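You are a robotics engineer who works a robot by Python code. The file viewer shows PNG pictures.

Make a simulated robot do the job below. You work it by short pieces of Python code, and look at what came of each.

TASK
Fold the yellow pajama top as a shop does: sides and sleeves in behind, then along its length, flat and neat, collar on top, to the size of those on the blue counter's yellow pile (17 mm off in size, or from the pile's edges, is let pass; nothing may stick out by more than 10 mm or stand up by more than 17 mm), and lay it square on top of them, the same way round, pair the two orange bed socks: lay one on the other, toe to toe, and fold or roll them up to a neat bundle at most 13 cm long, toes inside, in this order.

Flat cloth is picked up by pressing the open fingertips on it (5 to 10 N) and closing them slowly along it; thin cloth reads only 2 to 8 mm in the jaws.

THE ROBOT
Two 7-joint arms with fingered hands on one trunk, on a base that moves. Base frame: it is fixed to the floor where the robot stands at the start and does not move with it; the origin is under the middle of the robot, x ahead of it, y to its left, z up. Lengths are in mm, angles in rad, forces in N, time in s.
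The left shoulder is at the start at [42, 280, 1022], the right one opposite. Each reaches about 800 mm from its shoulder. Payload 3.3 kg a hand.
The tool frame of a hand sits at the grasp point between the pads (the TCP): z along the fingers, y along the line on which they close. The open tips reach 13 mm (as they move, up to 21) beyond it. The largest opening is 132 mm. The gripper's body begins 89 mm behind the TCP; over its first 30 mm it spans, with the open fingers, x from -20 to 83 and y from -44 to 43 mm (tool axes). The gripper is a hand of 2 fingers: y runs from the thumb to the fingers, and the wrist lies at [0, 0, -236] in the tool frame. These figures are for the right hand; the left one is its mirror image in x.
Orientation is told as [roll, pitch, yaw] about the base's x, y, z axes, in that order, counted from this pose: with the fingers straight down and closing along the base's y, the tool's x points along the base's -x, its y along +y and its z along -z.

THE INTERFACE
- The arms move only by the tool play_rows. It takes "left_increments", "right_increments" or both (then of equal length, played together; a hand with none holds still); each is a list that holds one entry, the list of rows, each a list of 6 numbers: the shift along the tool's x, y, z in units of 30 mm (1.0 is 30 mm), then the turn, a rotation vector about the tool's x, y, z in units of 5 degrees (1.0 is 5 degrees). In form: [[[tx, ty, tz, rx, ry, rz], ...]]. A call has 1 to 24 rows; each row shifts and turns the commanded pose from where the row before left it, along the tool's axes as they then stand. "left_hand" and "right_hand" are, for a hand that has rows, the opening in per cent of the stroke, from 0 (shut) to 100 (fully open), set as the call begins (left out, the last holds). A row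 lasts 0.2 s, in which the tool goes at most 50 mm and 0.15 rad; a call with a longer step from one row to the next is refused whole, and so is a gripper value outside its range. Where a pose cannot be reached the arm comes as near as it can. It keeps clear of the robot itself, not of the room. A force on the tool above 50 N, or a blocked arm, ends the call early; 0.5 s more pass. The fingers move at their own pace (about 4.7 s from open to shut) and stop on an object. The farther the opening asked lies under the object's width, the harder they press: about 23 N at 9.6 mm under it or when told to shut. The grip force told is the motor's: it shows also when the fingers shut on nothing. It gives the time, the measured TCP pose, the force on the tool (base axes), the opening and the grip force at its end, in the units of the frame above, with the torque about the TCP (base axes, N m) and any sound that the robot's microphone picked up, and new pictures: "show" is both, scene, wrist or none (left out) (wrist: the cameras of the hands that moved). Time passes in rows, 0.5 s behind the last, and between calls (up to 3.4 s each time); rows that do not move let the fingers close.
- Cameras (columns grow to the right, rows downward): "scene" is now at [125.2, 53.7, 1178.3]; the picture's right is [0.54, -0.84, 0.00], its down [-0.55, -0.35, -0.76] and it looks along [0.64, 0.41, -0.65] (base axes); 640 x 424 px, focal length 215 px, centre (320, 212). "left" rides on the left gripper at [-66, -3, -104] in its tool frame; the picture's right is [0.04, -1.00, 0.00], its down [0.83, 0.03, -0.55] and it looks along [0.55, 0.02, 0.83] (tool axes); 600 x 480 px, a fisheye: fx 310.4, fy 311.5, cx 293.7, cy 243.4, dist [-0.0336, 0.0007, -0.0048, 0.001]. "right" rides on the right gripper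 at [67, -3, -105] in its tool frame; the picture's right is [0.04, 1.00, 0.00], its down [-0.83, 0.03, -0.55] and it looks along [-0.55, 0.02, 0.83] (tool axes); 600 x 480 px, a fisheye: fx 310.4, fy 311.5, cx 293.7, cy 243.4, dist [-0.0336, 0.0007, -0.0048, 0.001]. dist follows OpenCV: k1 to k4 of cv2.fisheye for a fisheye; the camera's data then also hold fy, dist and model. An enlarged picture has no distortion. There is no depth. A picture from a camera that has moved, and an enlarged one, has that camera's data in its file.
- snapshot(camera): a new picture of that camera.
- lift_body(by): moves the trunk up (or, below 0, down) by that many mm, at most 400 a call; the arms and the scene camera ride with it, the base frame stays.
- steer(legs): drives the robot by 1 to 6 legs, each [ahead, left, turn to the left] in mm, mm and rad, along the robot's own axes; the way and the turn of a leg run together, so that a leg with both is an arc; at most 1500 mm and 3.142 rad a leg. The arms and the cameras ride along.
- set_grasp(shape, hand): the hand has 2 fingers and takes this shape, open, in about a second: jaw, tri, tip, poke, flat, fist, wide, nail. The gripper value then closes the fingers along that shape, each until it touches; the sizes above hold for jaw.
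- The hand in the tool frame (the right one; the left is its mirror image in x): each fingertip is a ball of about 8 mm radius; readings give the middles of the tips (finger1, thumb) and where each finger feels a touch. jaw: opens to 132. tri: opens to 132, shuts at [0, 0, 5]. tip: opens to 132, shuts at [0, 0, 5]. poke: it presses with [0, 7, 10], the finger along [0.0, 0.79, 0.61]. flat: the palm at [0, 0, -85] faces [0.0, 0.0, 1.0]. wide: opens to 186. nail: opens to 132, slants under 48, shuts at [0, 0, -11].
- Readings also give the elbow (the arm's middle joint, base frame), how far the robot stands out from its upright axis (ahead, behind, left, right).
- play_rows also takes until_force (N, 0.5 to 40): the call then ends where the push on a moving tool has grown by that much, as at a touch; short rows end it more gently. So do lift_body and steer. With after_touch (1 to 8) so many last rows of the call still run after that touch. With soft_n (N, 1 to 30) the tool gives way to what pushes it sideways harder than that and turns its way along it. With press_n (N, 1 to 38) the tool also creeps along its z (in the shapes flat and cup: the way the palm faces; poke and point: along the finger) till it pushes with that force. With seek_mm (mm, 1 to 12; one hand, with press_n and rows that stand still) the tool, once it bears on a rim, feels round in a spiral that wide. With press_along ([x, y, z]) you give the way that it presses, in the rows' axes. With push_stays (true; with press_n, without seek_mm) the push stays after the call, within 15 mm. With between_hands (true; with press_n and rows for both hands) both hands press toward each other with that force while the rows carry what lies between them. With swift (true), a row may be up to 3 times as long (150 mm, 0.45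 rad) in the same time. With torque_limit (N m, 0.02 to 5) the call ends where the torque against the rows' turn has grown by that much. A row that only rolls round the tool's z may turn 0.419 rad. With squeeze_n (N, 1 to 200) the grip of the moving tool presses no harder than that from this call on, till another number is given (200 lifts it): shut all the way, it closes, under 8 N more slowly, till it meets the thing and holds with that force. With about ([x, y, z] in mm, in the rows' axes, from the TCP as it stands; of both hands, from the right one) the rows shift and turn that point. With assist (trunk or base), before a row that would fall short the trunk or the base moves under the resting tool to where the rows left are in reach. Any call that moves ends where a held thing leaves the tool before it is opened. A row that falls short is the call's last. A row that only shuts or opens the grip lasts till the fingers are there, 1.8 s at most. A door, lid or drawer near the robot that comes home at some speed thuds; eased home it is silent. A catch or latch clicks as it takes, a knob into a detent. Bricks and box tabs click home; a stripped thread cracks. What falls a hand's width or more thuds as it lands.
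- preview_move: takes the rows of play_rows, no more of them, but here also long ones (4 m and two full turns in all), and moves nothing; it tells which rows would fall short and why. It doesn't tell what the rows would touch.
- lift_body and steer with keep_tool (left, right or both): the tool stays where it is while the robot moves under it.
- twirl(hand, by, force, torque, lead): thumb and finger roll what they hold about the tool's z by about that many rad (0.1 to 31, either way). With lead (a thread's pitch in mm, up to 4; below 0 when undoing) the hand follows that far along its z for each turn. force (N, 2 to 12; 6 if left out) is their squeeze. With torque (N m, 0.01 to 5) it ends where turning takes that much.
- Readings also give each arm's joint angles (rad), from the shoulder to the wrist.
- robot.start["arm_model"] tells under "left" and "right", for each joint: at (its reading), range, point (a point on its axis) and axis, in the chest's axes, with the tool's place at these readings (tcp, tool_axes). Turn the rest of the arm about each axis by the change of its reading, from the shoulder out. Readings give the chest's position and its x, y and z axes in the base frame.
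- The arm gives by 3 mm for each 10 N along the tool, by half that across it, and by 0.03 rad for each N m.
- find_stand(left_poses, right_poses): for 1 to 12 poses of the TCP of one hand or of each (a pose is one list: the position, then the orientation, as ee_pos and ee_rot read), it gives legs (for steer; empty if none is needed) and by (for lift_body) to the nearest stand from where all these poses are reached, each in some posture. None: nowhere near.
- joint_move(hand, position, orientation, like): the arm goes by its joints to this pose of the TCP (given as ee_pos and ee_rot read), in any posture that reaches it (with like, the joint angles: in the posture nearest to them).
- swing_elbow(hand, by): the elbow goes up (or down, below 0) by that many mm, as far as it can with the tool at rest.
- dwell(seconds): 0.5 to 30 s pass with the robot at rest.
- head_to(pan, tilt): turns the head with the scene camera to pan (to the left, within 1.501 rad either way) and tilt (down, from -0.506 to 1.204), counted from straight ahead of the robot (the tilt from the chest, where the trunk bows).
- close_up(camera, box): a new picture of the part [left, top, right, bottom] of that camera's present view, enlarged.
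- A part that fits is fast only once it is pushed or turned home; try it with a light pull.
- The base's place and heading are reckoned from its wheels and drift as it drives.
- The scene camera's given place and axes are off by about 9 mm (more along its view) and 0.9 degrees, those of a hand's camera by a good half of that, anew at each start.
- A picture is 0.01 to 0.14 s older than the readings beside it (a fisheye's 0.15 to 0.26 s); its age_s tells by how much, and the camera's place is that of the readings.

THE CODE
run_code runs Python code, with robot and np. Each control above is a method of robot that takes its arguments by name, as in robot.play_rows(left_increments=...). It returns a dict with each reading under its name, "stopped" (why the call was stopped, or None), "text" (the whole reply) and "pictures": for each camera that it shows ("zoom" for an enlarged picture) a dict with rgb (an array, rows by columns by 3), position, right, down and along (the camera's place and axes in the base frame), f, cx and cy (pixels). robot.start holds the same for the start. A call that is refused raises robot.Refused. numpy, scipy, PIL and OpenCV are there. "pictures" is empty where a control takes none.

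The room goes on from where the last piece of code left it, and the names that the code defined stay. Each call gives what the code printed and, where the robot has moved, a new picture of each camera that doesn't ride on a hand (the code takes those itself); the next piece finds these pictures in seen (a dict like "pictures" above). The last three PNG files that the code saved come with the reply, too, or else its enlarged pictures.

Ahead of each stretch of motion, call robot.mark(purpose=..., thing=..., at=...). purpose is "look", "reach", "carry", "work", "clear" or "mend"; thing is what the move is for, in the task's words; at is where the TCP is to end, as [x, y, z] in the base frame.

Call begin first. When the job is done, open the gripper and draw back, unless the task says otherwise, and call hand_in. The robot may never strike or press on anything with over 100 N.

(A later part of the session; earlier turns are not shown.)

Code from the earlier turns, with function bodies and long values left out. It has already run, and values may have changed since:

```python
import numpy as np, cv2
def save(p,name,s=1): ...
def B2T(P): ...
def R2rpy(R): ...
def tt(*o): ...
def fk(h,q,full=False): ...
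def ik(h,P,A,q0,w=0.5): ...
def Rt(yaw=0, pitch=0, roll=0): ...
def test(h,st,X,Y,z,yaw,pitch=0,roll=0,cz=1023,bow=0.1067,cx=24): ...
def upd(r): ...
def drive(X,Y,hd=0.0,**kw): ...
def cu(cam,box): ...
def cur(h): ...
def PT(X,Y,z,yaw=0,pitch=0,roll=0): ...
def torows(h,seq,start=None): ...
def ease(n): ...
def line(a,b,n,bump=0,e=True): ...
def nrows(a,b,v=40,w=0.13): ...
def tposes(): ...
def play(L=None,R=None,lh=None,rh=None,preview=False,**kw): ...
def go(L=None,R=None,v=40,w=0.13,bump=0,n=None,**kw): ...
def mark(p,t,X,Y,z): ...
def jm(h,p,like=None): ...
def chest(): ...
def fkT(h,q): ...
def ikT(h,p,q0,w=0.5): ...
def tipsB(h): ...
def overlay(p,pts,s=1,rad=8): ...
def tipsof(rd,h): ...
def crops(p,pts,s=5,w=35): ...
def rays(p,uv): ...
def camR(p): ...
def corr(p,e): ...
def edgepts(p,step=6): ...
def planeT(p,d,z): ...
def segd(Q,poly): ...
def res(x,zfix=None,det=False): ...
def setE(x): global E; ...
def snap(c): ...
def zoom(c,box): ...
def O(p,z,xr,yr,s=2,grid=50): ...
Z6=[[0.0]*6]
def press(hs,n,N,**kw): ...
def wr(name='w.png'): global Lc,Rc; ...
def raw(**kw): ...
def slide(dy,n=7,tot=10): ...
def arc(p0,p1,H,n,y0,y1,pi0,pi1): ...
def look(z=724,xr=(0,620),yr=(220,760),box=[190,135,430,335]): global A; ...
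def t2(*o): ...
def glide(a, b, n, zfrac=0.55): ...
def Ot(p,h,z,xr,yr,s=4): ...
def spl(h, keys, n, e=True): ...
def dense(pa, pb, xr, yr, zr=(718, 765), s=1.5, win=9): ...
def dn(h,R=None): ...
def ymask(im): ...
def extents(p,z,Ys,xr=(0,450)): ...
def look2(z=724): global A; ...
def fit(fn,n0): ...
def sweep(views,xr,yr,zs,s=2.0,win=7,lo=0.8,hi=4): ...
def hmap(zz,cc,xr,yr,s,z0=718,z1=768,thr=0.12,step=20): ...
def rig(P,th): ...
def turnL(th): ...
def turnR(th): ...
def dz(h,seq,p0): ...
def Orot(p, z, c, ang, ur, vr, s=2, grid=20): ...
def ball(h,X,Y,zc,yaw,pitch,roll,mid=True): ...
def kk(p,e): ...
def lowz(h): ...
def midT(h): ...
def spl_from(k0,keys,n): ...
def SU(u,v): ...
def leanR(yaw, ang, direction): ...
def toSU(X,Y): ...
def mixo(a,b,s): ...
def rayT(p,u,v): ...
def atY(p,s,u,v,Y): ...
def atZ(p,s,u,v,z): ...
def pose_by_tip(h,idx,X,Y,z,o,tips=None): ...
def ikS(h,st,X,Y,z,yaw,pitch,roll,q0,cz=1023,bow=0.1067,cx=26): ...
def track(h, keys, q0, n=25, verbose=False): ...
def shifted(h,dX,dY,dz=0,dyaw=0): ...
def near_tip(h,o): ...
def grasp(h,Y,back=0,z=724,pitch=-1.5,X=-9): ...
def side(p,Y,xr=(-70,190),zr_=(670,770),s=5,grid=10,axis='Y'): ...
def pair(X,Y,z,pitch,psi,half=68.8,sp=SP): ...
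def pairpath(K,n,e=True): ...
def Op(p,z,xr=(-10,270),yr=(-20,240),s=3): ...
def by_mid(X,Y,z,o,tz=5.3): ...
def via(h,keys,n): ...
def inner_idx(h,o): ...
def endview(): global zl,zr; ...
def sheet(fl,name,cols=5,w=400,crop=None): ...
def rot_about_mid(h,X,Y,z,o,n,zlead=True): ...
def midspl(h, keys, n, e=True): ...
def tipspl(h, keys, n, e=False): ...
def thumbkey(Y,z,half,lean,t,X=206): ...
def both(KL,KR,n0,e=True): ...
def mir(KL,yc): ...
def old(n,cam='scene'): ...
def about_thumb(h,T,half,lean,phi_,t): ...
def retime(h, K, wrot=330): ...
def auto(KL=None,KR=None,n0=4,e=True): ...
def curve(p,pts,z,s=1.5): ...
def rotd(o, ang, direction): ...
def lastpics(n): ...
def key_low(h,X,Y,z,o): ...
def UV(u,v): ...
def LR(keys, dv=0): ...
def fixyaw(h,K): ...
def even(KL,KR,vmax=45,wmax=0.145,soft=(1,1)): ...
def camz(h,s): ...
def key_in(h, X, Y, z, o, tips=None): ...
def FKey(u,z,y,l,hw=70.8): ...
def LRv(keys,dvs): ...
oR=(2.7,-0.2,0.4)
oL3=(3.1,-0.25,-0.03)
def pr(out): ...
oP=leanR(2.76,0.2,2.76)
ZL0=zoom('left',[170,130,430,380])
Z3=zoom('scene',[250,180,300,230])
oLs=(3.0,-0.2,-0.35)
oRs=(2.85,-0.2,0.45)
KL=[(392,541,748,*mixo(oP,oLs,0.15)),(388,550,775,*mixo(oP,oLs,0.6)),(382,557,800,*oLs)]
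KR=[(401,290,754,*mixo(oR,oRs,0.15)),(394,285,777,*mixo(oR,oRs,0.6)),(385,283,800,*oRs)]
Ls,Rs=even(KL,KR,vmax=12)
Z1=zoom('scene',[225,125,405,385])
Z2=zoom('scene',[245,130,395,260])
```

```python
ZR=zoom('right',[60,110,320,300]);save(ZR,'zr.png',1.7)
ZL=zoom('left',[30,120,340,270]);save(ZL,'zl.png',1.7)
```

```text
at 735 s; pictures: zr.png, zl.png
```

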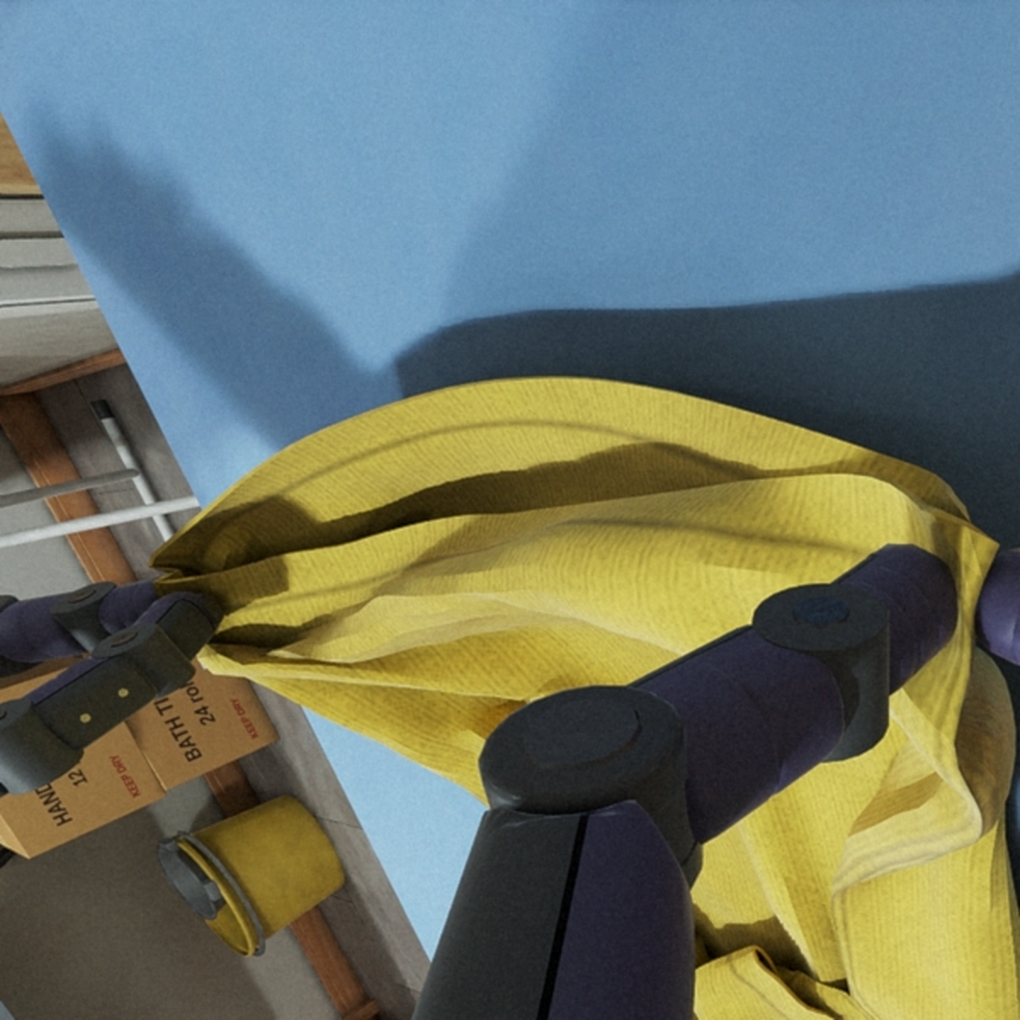

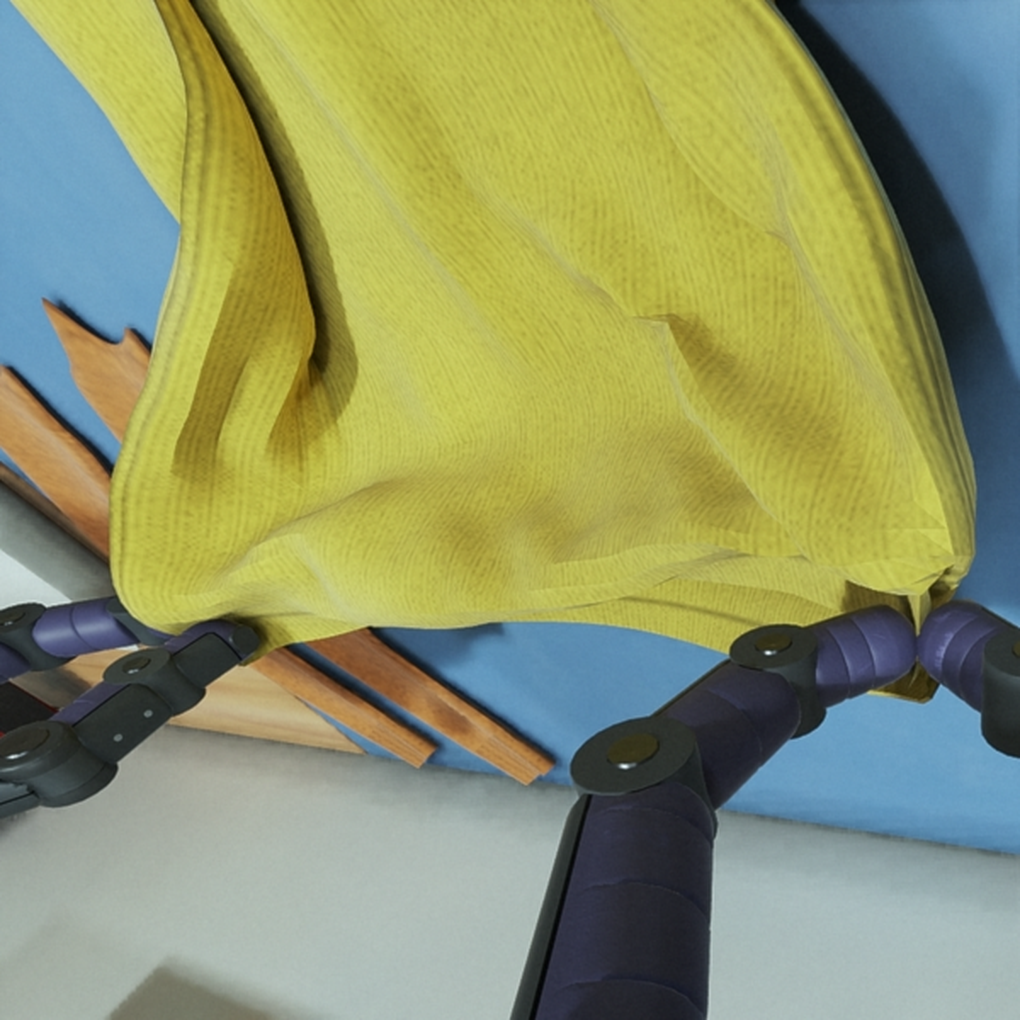

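```python
oL4=(3.15,-0.45,-0.25);oR4=(3.15,-0.45,0.4)
mark('work','yellow pajama top, sides',425,515,787)
KL=[(396,553,795,*mixo(oLs,oL4,0.3)),(413,538,788,*mixo(oLs,oL4,0.65)),(425,516,783,*oL4)]
KR=[(398,303,797,*mixo(oRs,oR4,0.3)),(415,331,792,*mixo(oRs,oR4,0.65)),(428,361,790,*oR4)]
Ls,Rs=even(KL,KR,vmax=12)
r=play(Ls,Rs,preview=True)
if 'every row is in reach' in r['text']:
    r=play(Ls,Rs)
    Z1=zoom('scene',[225,125,405,385]);save(Z1,'z1.png',1.5)
    Z2=zoom('scene',[255,130,385,260]);save(Z2,'z2.png',1.5)
    wr()
```

```text
every row is in reach
left fingertips at the last pose, as now bent (base frame): [[646.0, 650.0, 787.0], [642.0, 665.0, 784.0]]
right fingertips at the last pose, as now bent (base frame): [[703.0, 504.0, 787.0], [695.0, 517.0, 793.0]]
left T [423.2 517.8 787.7] yaw,roll,pitch [-3.131 -0.246 -0.455] F [-0.2, 0.3, -0.2] open 10.8 grip 22.7 tips [[0.5, 7.4, 2.6], [-0.7, -9.1, 2.1]] q [1.883, 0.298, -1.787, 1.454, -1.031, -0.098, 1.129]
right T [425.6 358.5 794.6] yaw,roll,pitch [-3.136  0.398 -0.454] F [-0.4, -0.6, 0.3] open 0.0 grip 10.4 tips [[-0.4, 8.3, 6.5], [-0.1, -8.7, 5.9]] q [2.044, 0.248, -2.129, 1.482, -0.606, 0.091, -1.892]
t 738.2 stopped None base [-1.42409e+02  4.23405e+02  3.31000e-01] chest [-114.  423. 1026.]
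["left joints allow a turn about the tool's z of: [4.538, -2.094]", "right joints allow a turn about the tool's z of: [5.411, -1.396]"]
at 738 s; pictures: scene, z1.png, z2.png, w.png
```

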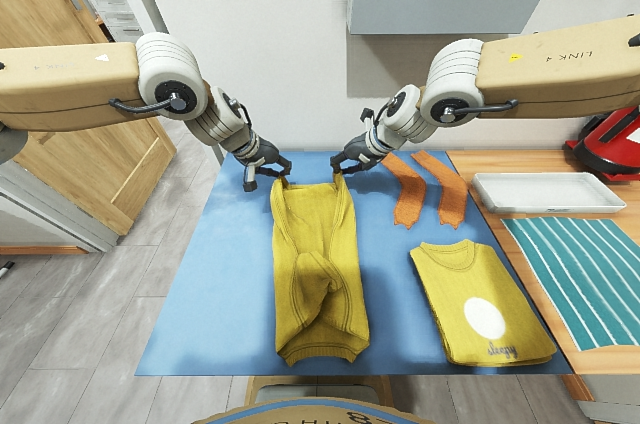

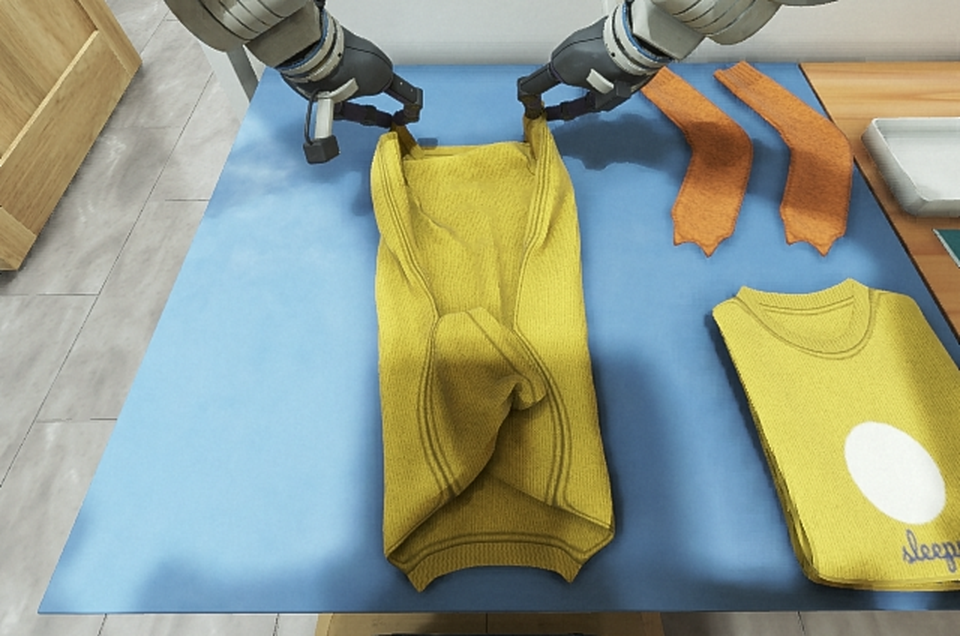

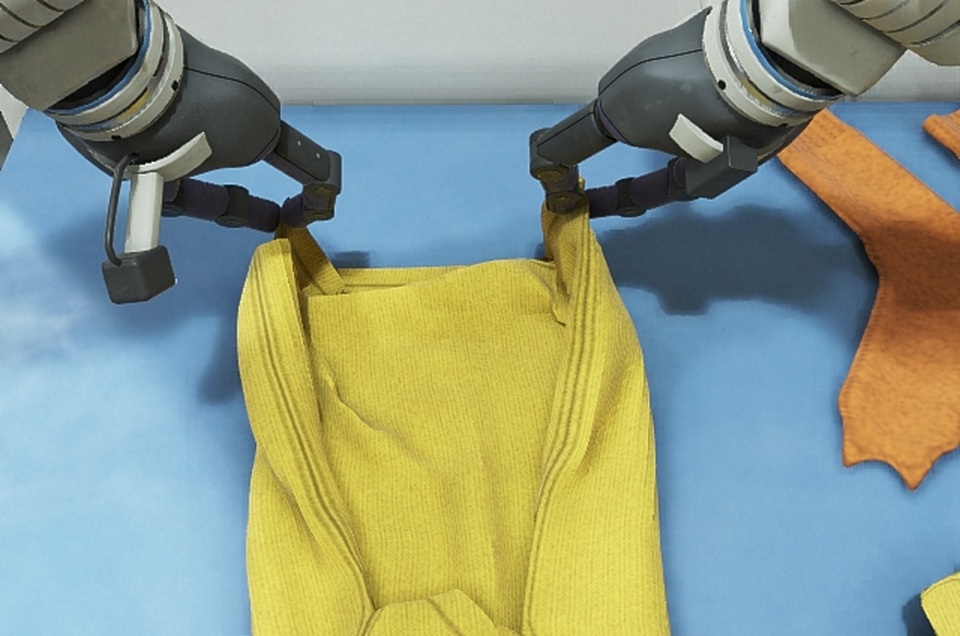

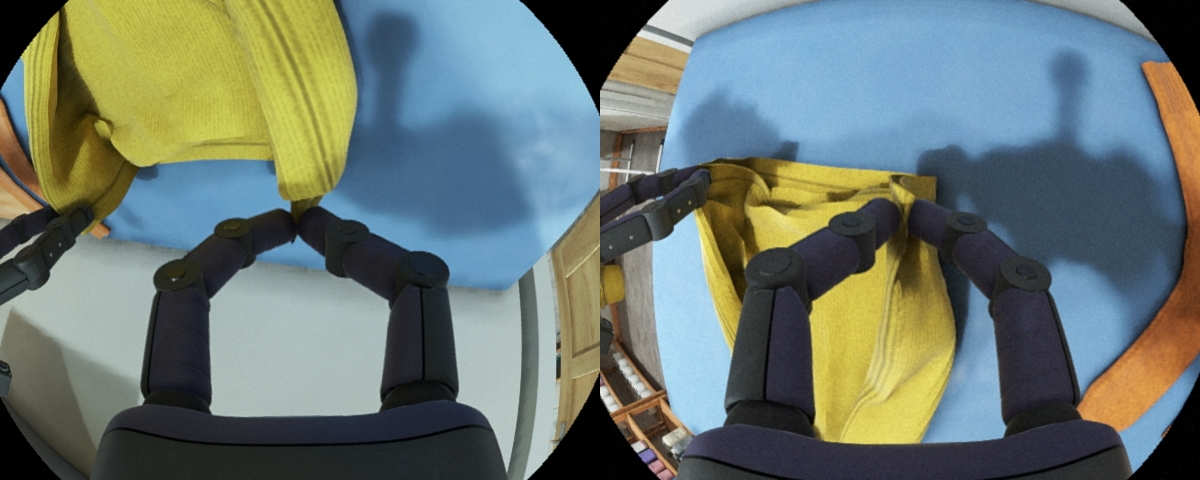

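```python
ZR=zoom('right',[100,110,370,300]);save(ZR,'zr.png',1.7)
ZL=zoom('left',[60,60,370,260]);save(ZL,'zl.png',1.7)
save(O(Z1,727,(-10,480),(280,580),2,20),'o2.png')
```

```text
at 738 s; pictures: zr.png, zl.png, o2.png
```

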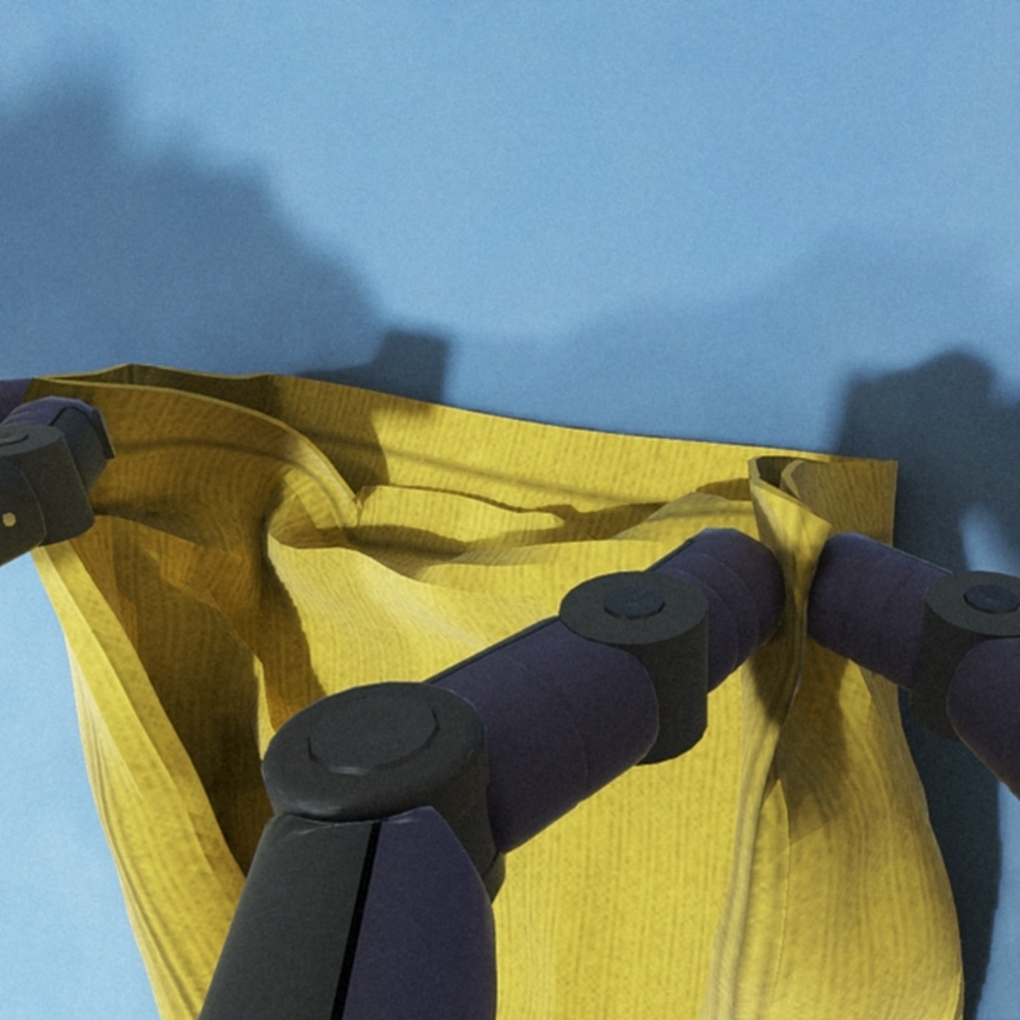

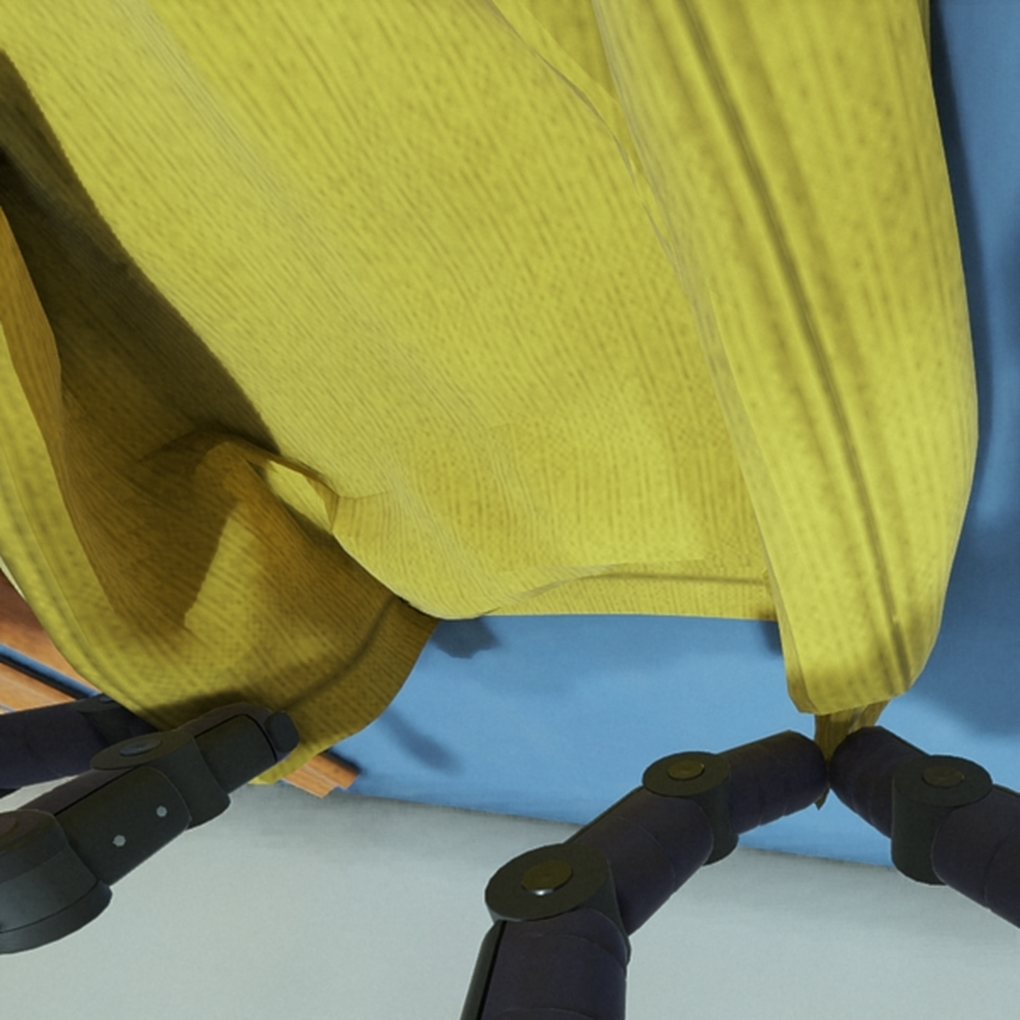

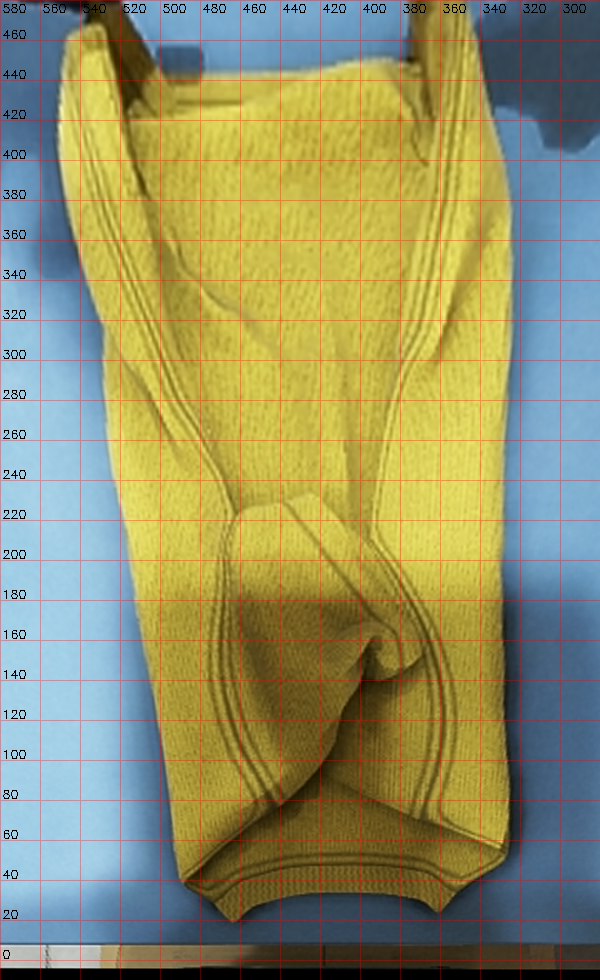

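```python
oL5=(3.2,-0.47,-0.08)
mark('work','yellow pajama top, left side',440,468,755)
KL=[(433,497,779,*mixo(oL4,oL5,0.4)),(439,478,767,*mixo(oL4,oL5,0.8)),(442,468,752,*oL5)]
KR=[(432,361,789,*oR4),(436,361,788,*oR4),(438,361,787,*oR4)]
Ls,Rs=even(KL,KR,vmax=10)
r=play(Ls,Rs,preview=True)
if 'every row is in reach' in r['text']:
    r=play(Ls,Rs)
    Z1=zoom('scene',[225,125,405,385]);save(O(Z1,727,(-10,480),(280,580),2,20),'o2.png')
    Z2=zoom('scene',[255,130,385,260]);save(Z2,'z2.png',1.5)
    ZR=zoom('right',[100,110,370,300]);ZL=zoom('left',[120,60,420,330]);save(np.hstack([ZL['rgb'],ZR['rgb']]),'w.png',1.3)
```

```text
every row is in reach
left fingertips at the last pose, as now bent (base frame): [[678.0, 609.0, 755.0], [672.0, 624.0, 754.0]]
right fingertips at the last pose, as now bent (base frame): [[713.0, 507.0, 784.0], [705.0, 521.0, 789.0]]
left T [439.7 468.4 756.3] yaw,roll,pitch [-3.081 -0.08  -0.47 ] F [0.1, 0.4, 0.0] open 10.8 grip 22.6 tips [[0.5, 7.4, 2.6], [-0.7, -9.1, 2.1]] q [1.831, -0.056, -1.855, 1.08, -1.117, -0.126, 1.204]
right T [435.3 358.7 790.9] yaw,roll,pitch [-3.128  0.402 -0.449] F [-0.5, -0.7, 0.6] open 0.0 grip 10.1 tips [[-0.4, 8.3, 6.5], [-0.1, -8.7, 5.9]] q [2.025, 0.23, -2.138, 1.419, -0.593, 0.124, -1.923]
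t 740.3 stopped None base [-1.42409e+02  4.23405e+02  3.31000e-01] chest [-114.  422. 1026.]
["left joints allow a turn about the tool's z of: [4.712, -4.014]", "right joints allow a turn about the tool's z of: [5.585, -1.222]"]
at 740 s; pictures: scene, o2.png, z2.png, w.png
```

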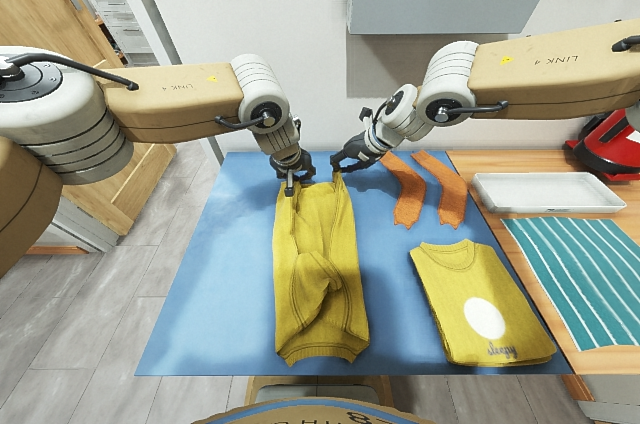

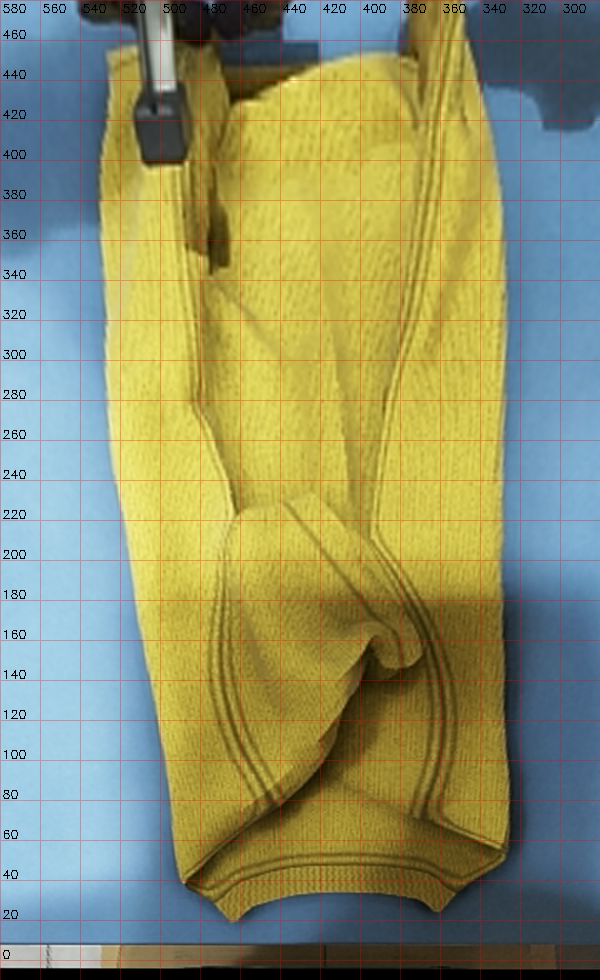

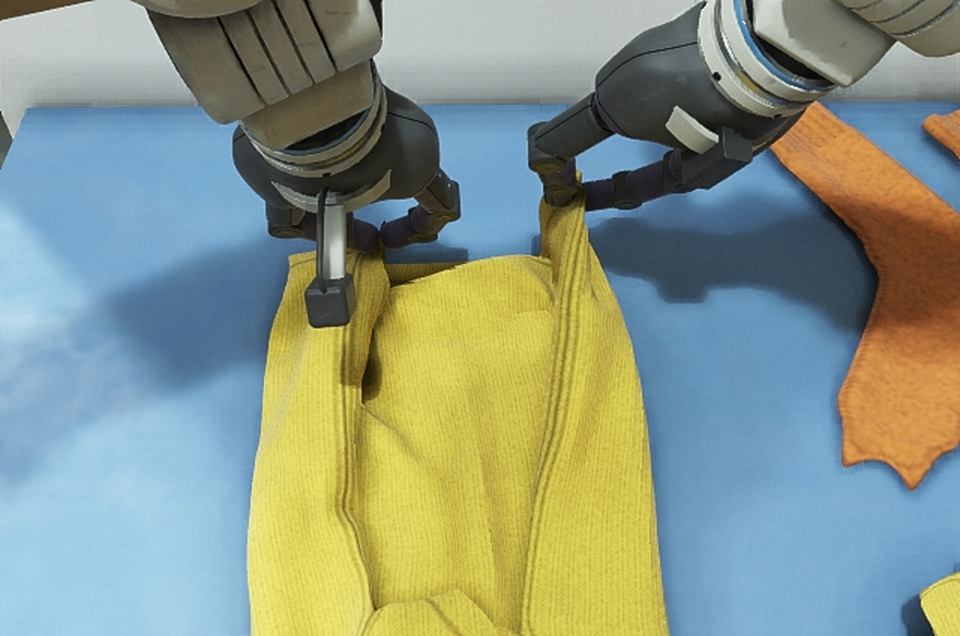

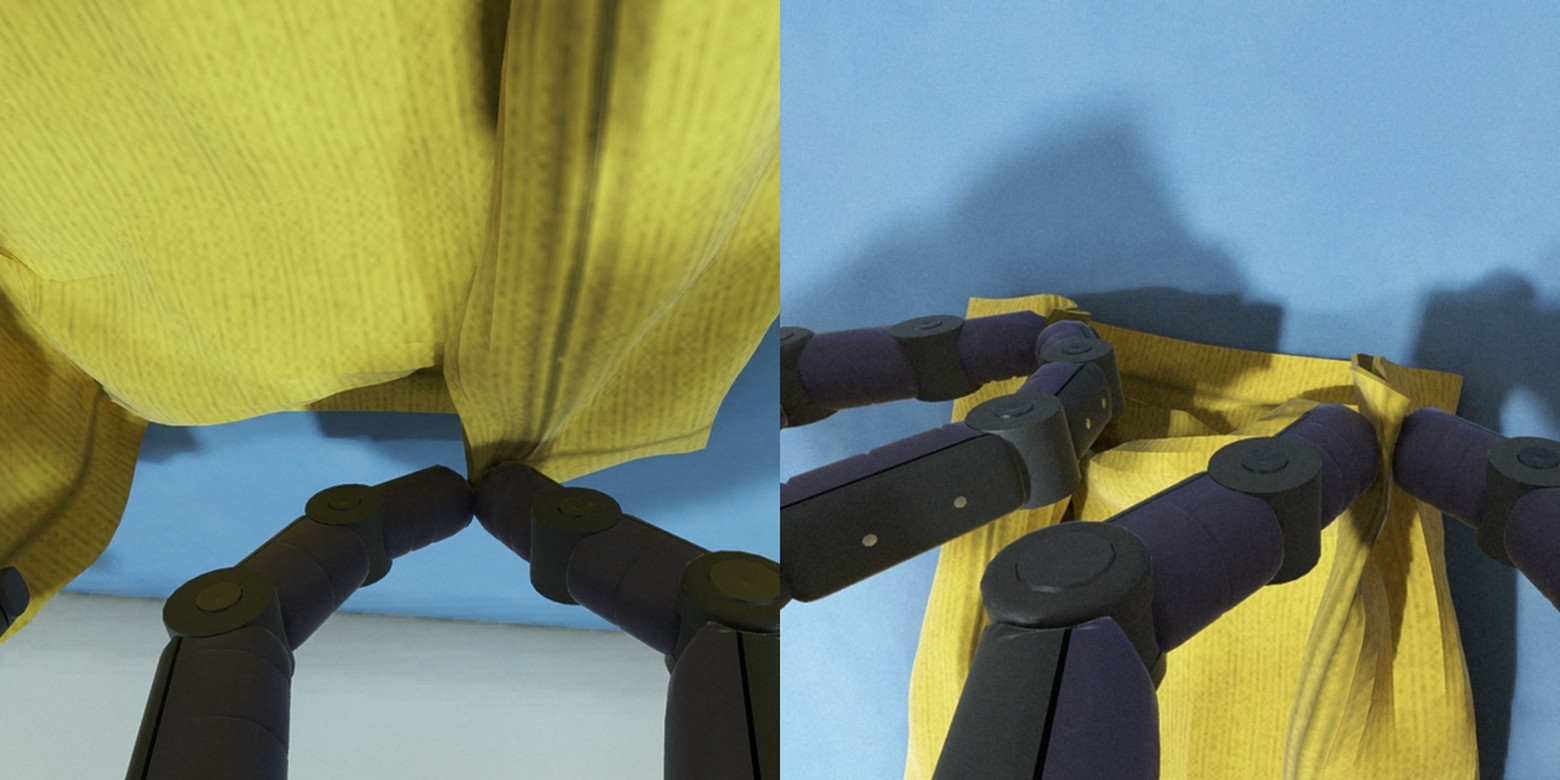

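```python
oL6=(3.2,-0.47,-0.12);oR5=(3.15,-0.45,0.55)
KL=[(444,452,754,*mixo(oL5,oL6,0.5)),(447,437,748,*oL6)]
KR=[(436,346,783,*mixo(oR4,oR5,0.7)),(434,340,780,*oR5)]
Ls,Rs=even(KL,KR,vmax=8)
r=play(Ls,Rs,preview=True)
if 'every row is in reach' in r['text']:
    r=play(Ls,Rs)
    Z1=zoom('scene',[225,125,405,385]);save(O(Z1,727,(-10,480),(280,580),2,20),'o2.png')
    Z2=zoom('scene',[255,130,385,260]);save(Z2,'z2.png',1.5)
    ZR=zoom('right',[100,110,370,300]);ZL=zoom('left',[120,60,420,330]);save(np.hstack([ZL['rgb'],ZR['rgb']]),'w.png',1.3)
```

```text
every row is in reach
left fingertips at the last pose, as now bent (base frame): [[692.0, 581.0, 752.0], [687.0, 596.0, 750.0]]
right fingertips at the last pose, as now bent (base frame): [[716.0, 488.0, 776.0], [708.0, 500.0, 784.0]]
left T [444.2 436.9 753. ] yaw,roll,pitch [-3.087 -0.118 -0.464] F [0.1, 0.6, -0.2] open 10.8 grip 23.0 tips [[0.5, 7.4, 2.6], [-0.7, -9.1, 2.1]] q [1.806, -0.145, -1.859, 0.935, -1.08, -0.079, 1.152]
right T [432.5 338.1 784.5] yaw,roll,pitch [-3.138  0.553 -0.448] F [-0.6, -0.6, 0.7] open 0.0 grip 10.3 tips [[-0.4, 8.3, 6.5], [-0.1, -8.7, 5.9]] q [1.96, 0.398, -2.133, 1.468, -0.443, 0.169, -2.046]
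t 742.5 stopped None base [-1.42409e+02  4.23405e+02  3.31000e-01] chest [-114.  422. 1026.]
["left joints allow a turn about the tool's z of: [1.92, -3.316]", "right joints allow a turn about the tool's z of: [5.76, -1.222]"]
at 743 s; pictures: scene, o2.png, z2.png, w.png
```

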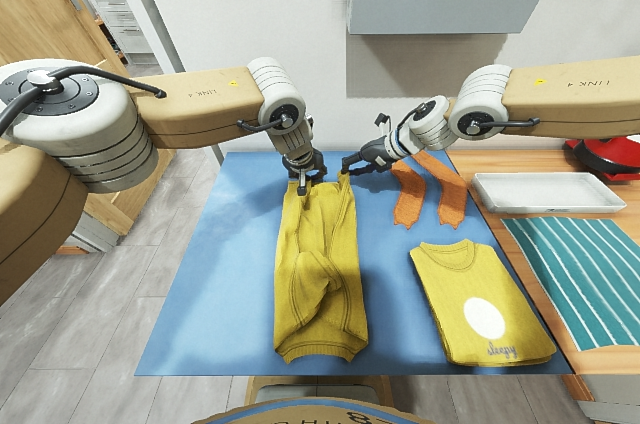

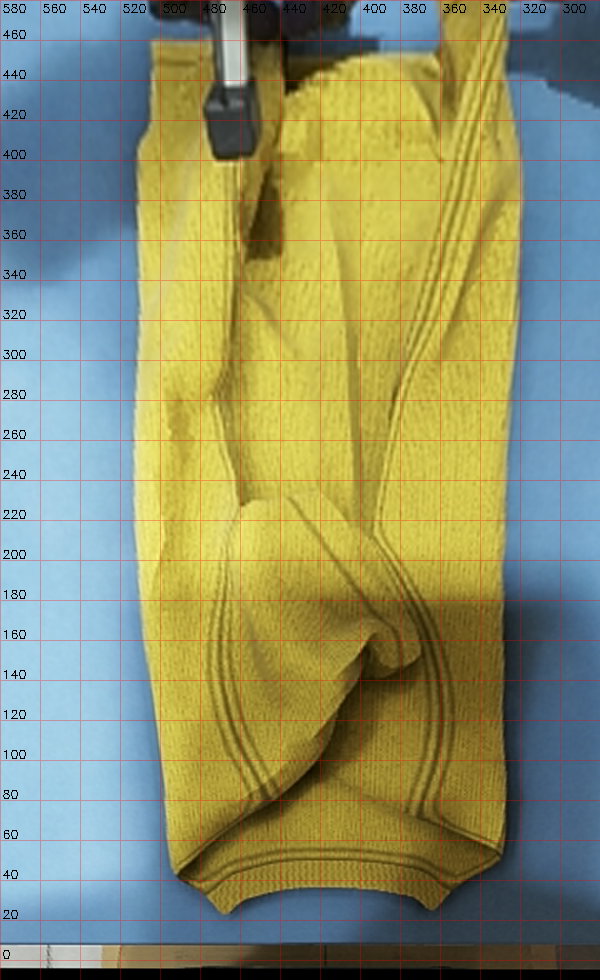

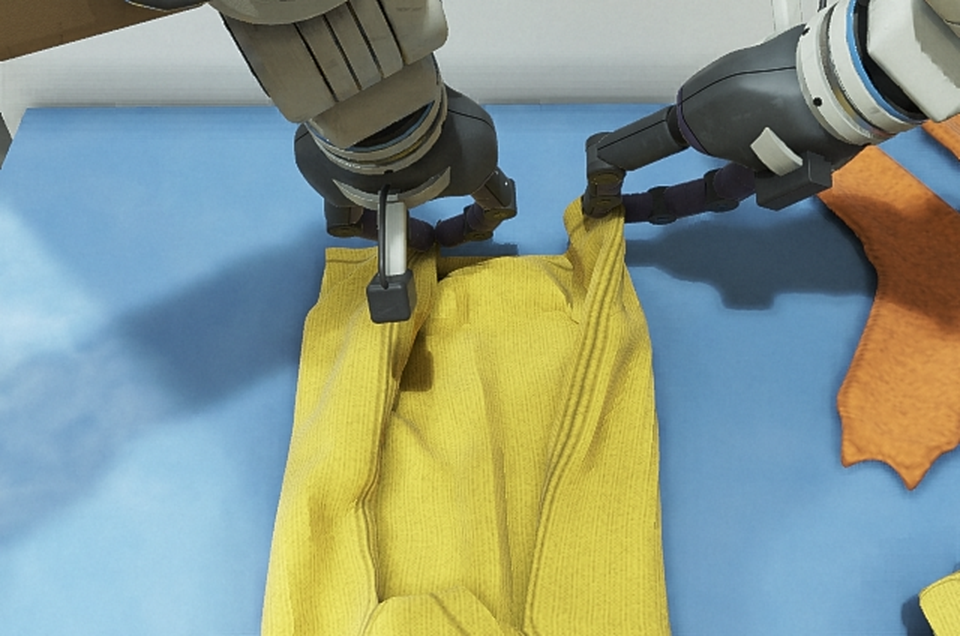

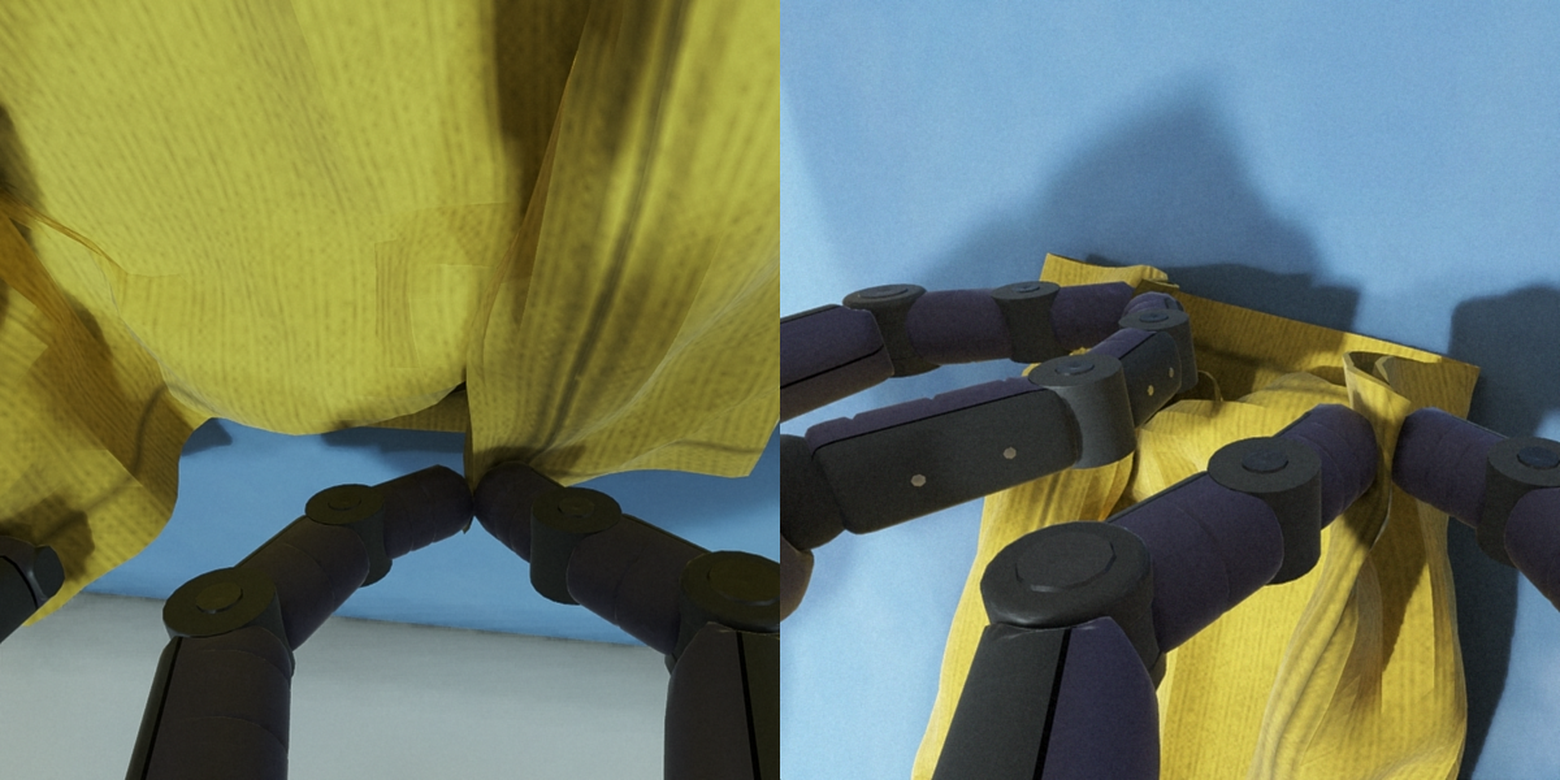

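```python
r=play([by_mid(447,437,744,oL6),by_mid(447,437,741,oL6)],None)
mark('clear','yellow pajama top, left side',400,520,800)
r=raw(left_increments=[Z6*2],left_hand=17)
oL7=(3.14,-0.3,-0.3)
Ls,_=even([(447,438,762,*oL6),(435,465,790,*mixo(oL6,oL7,0.4)),(385,520,812,*oL7)],None,vmax=28)
r=play(Ls,None)
Z1=zoom('scene',[225,125,405,385]);save(O(Z1,727,(-10,480),(280,580),2,20),'o2.png')
Z2=zoom('scene',[255,130,385,260]);save(Z2,'z2.png',1.5)
ZR=zoom('right',[100,110,370,300]);ZL=snap('left');save(np.hstack([cv2.resize(ZL['rgb'],(750,600)),ZR['rgb']]),'w.png',1.2)
```

```text
left T [444.5 438.4 745.1] yaw,roll,pitch [-3.083 -0.125 -0.472] F [0.1, 0.3, 0.0] open 10.8 grip 22.5 tips [[0.5, 7.4, 2.6], [-0.7, -9.1, 2.1]] q [1.81, -0.133, -1.906, 0.976, -1.033, -0.073, 1.19]
right T [432.6 338.1 784.6] yaw,roll,pitch [-3.138  0.553 -0.448] F [-0.8, -0.6, 0.6] open 0.0 grip 10.5 tips [[-0.4, 8.3, 6.5], [-0.1, -8.7, 5.9]] q [1.962, 0.398, -2.133, 1.468, -0.445, 0.169, -2.046]
t 743.6 stopped None base [-1.42409e+02  4.23405e+02  3.31000e-01] chest [-114.  422. 1025.]
["left joints allow a turn about the tool's z of: [1.92, -3.316]"]
left T [444.5 438.2 745.3] yaw,roll,pitch [-3.082 -0.125 -0.472] F [0.1, 0.2, 0.0] open 23.4 grip 0.0 tips [[0.8, 19.4, 4.8], [-0.3, -20.1, 4.9]] q [1.81, -0.133, -1.906, 0.976, -1.033, -0.073, 1.192]
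right T [432.6 338.1 784.6] yaw,roll,pitch [-3.138  0.553 -0.448] F [-0.7, -0.4, 0.5] open 0.0 grip 9.9 tips [[-0.4, 8.3, 6.5], [-0.1, -8.7, 5.9]] q [1.962, 0.398, -2.133, 1.468, -0.443, 0.169, -2.046]
t 744.8 stopped None base [-1.42409e+02  4.23405e+02  3.31000e-01] chest [-114.  422. 1025.]
[]
left T [384.1 521.1 817. ] yaw,roll,pitch [ 3.141 -0.298 -0.302] F [-0.3, 0.4, 0.0] open 23.1 grip 0.0 tips [[0.8, 19.4, 4.8], [-0.3, -20.1, 4.9]] q [1.934, 0.354, -1.691, 1.496, -1.161, 0.089, 1.152]
right T [432.6 338.6 784.6] yaw,roll,pitch [-3.138  0.553 -0.448] F [-0.4, -0.5, 0.3] open 0.0 grip 10.5 tips [[-0.4, 8.3, 6.5], [-0.1, -8.7, 5.9]] q [1.962, 0.398, -2.133, 1.468, -0.443, 0.169, -2.046]
t 747.4 stopped None base [-1.42409e+02  4.23405e+02  3.31000e-01] chest [-114.  422. 1025.]
["left joints allow a turn about the tool's z of: [4.538, -1.92]"]
at 747 s; pictures: scene, o2.png, z2.png, w.png
```

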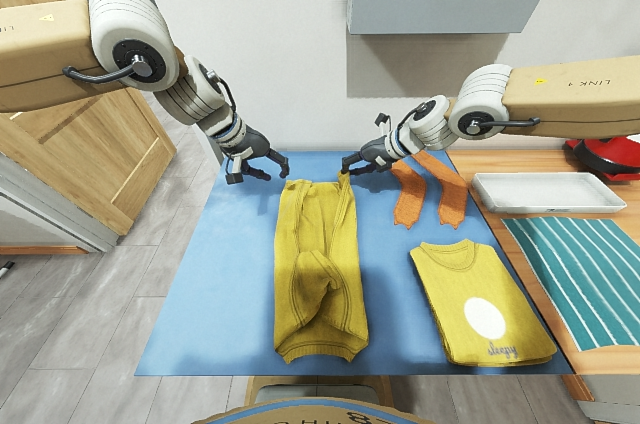

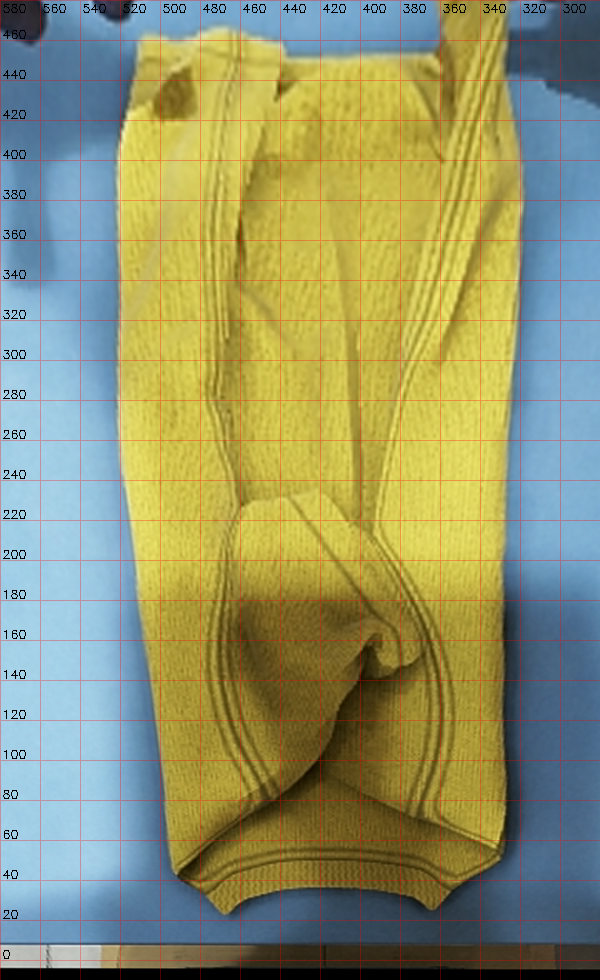

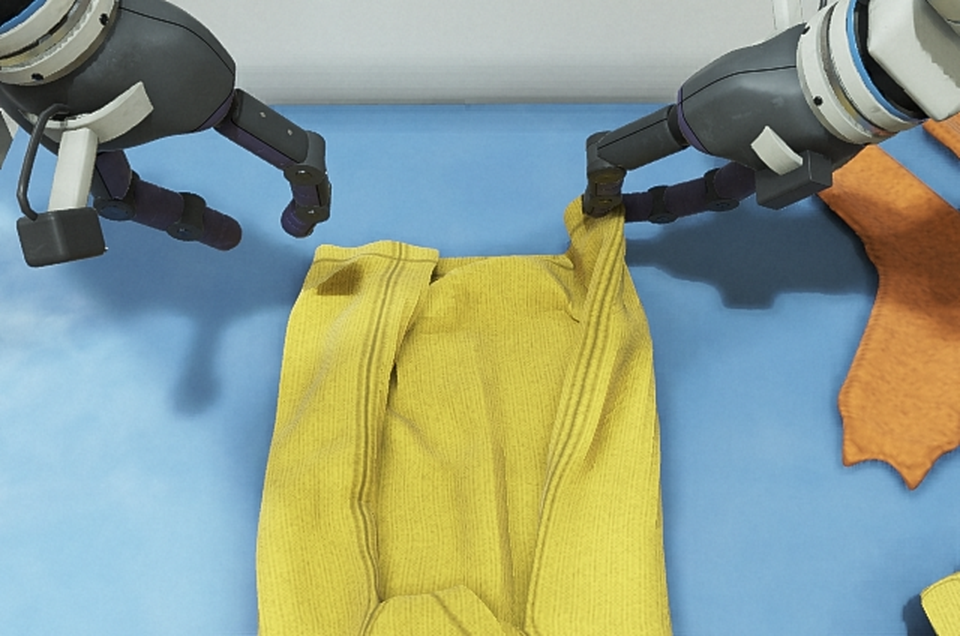

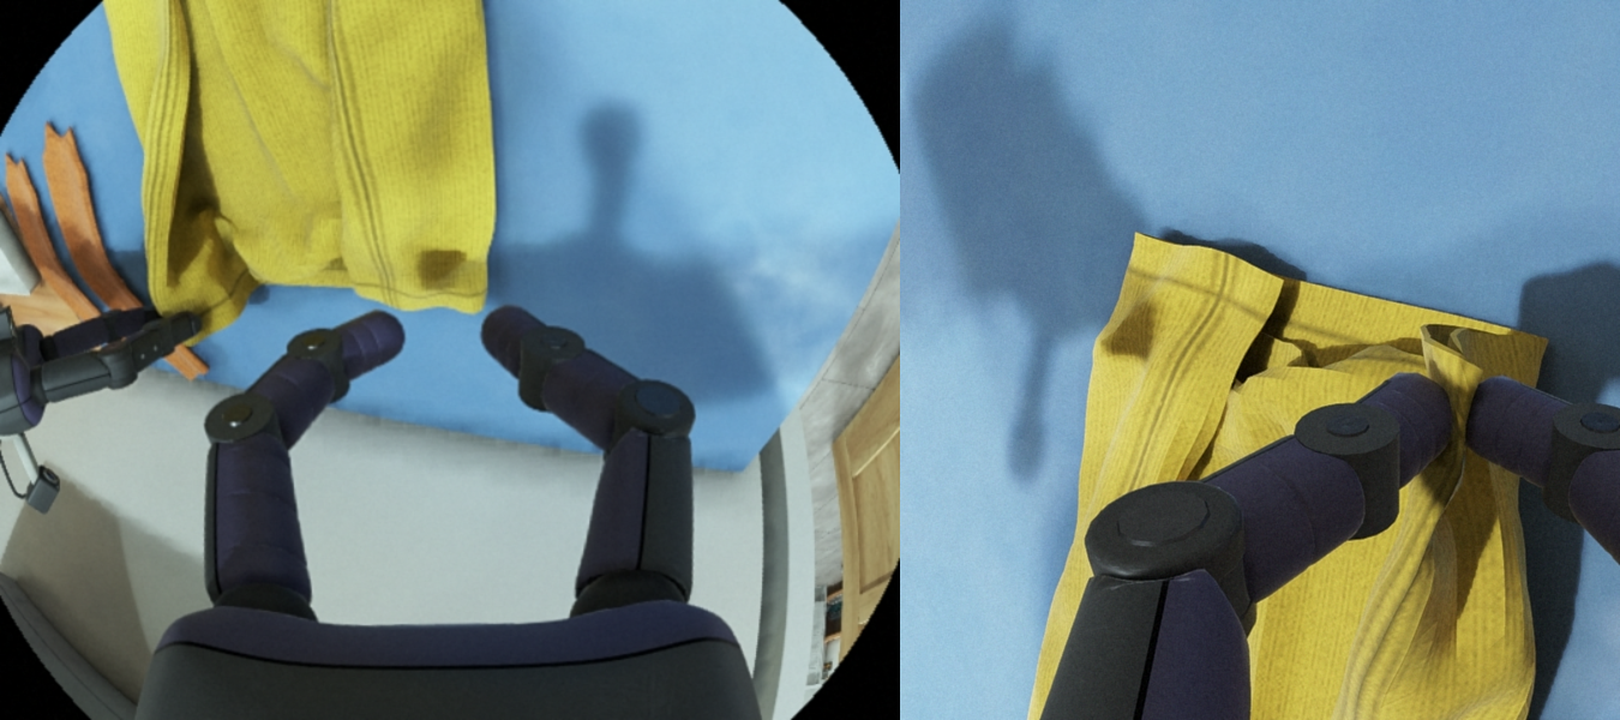

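```python
oR6=(3.1,-0.47,0.12)
mark('work','yellow pajama top, right side',446,412,750)
KR=[(438,362,784,*mixo(oR5,oR6,0.35)),(443,392,771,*mixo(oR5,oR6,0.75)),(446,412,748,*oR6)]
KL=[(370,526,812,*oL7),(352,530,812,*oL7),(340,530,810,*oL7)]
Ls,Rs=even(KL,KR,vmax=11)
r=play(Ls,Rs,preview=True)
if 'every row is in reach' in r['text']:
    r=play(Ls,Rs)
    Z1=zoom('scene',[225,125,405,385]);save(O(Z1,727,(-10,480),(280,580),2,20),'o2.png')
    Z2=zoom('scene',[255,130,385,260]);save(Z2,'z2.png',1.5)
    ZR=zoom('right',[150,130,450,400]);ZL=snap('left');save(np.hstack([cv2.resize(ZL['rgb'],(750,600)),ZR['rgb']]),'w.png',1.2)
```

```text
every row is in reach
left fingertips at the last pose, as now bent (base frame): [[564.0, 623.0, 816.0], [555.0, 660.0, 805.0]]
right fingertips at the last pose, as now bent (base frame): [[703.0, 556.0, 746.0], [697.0, 572.0, 748.0]]
left T [338.2 532.1 815.2] yaw,roll,pitch [ 3.141 -0.3   -0.302] F [-0.1, 0.3, 0.1] open 23.1 grip 0.0 tips [[0.8, 19.4, 4.8], [-0.3, -20.1, 4.9]] q [1.951, 0.459, -1.674, 1.78, -1.173, 0.024, 1.319]
right T [443.4 412.  752.4] yaw,roll,pitch [ 3.103  0.114 -0.474] F [-0.4, -0.5, 0.2] open 0.0 grip 10.5 tips [[0.4, 8.2, 7.7], [-0.1, -7.8, 5.8]] q [1.944, -0.223, -2.199, 1.021, -0.853, 0.136, -1.747]
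t 750.4 stopped None base [-1.42409e+02  4.23405e+02  3.31000e-01] chest [-114.  424. 1026.]
["left joints allow a turn about the tool's z of: [4.538, -1.745]", "right joints allow a turn about the tool's z of: [6.283, -0.698]"]
at 750 s; pictures: scene, o2.png, z2.png, w.png
```

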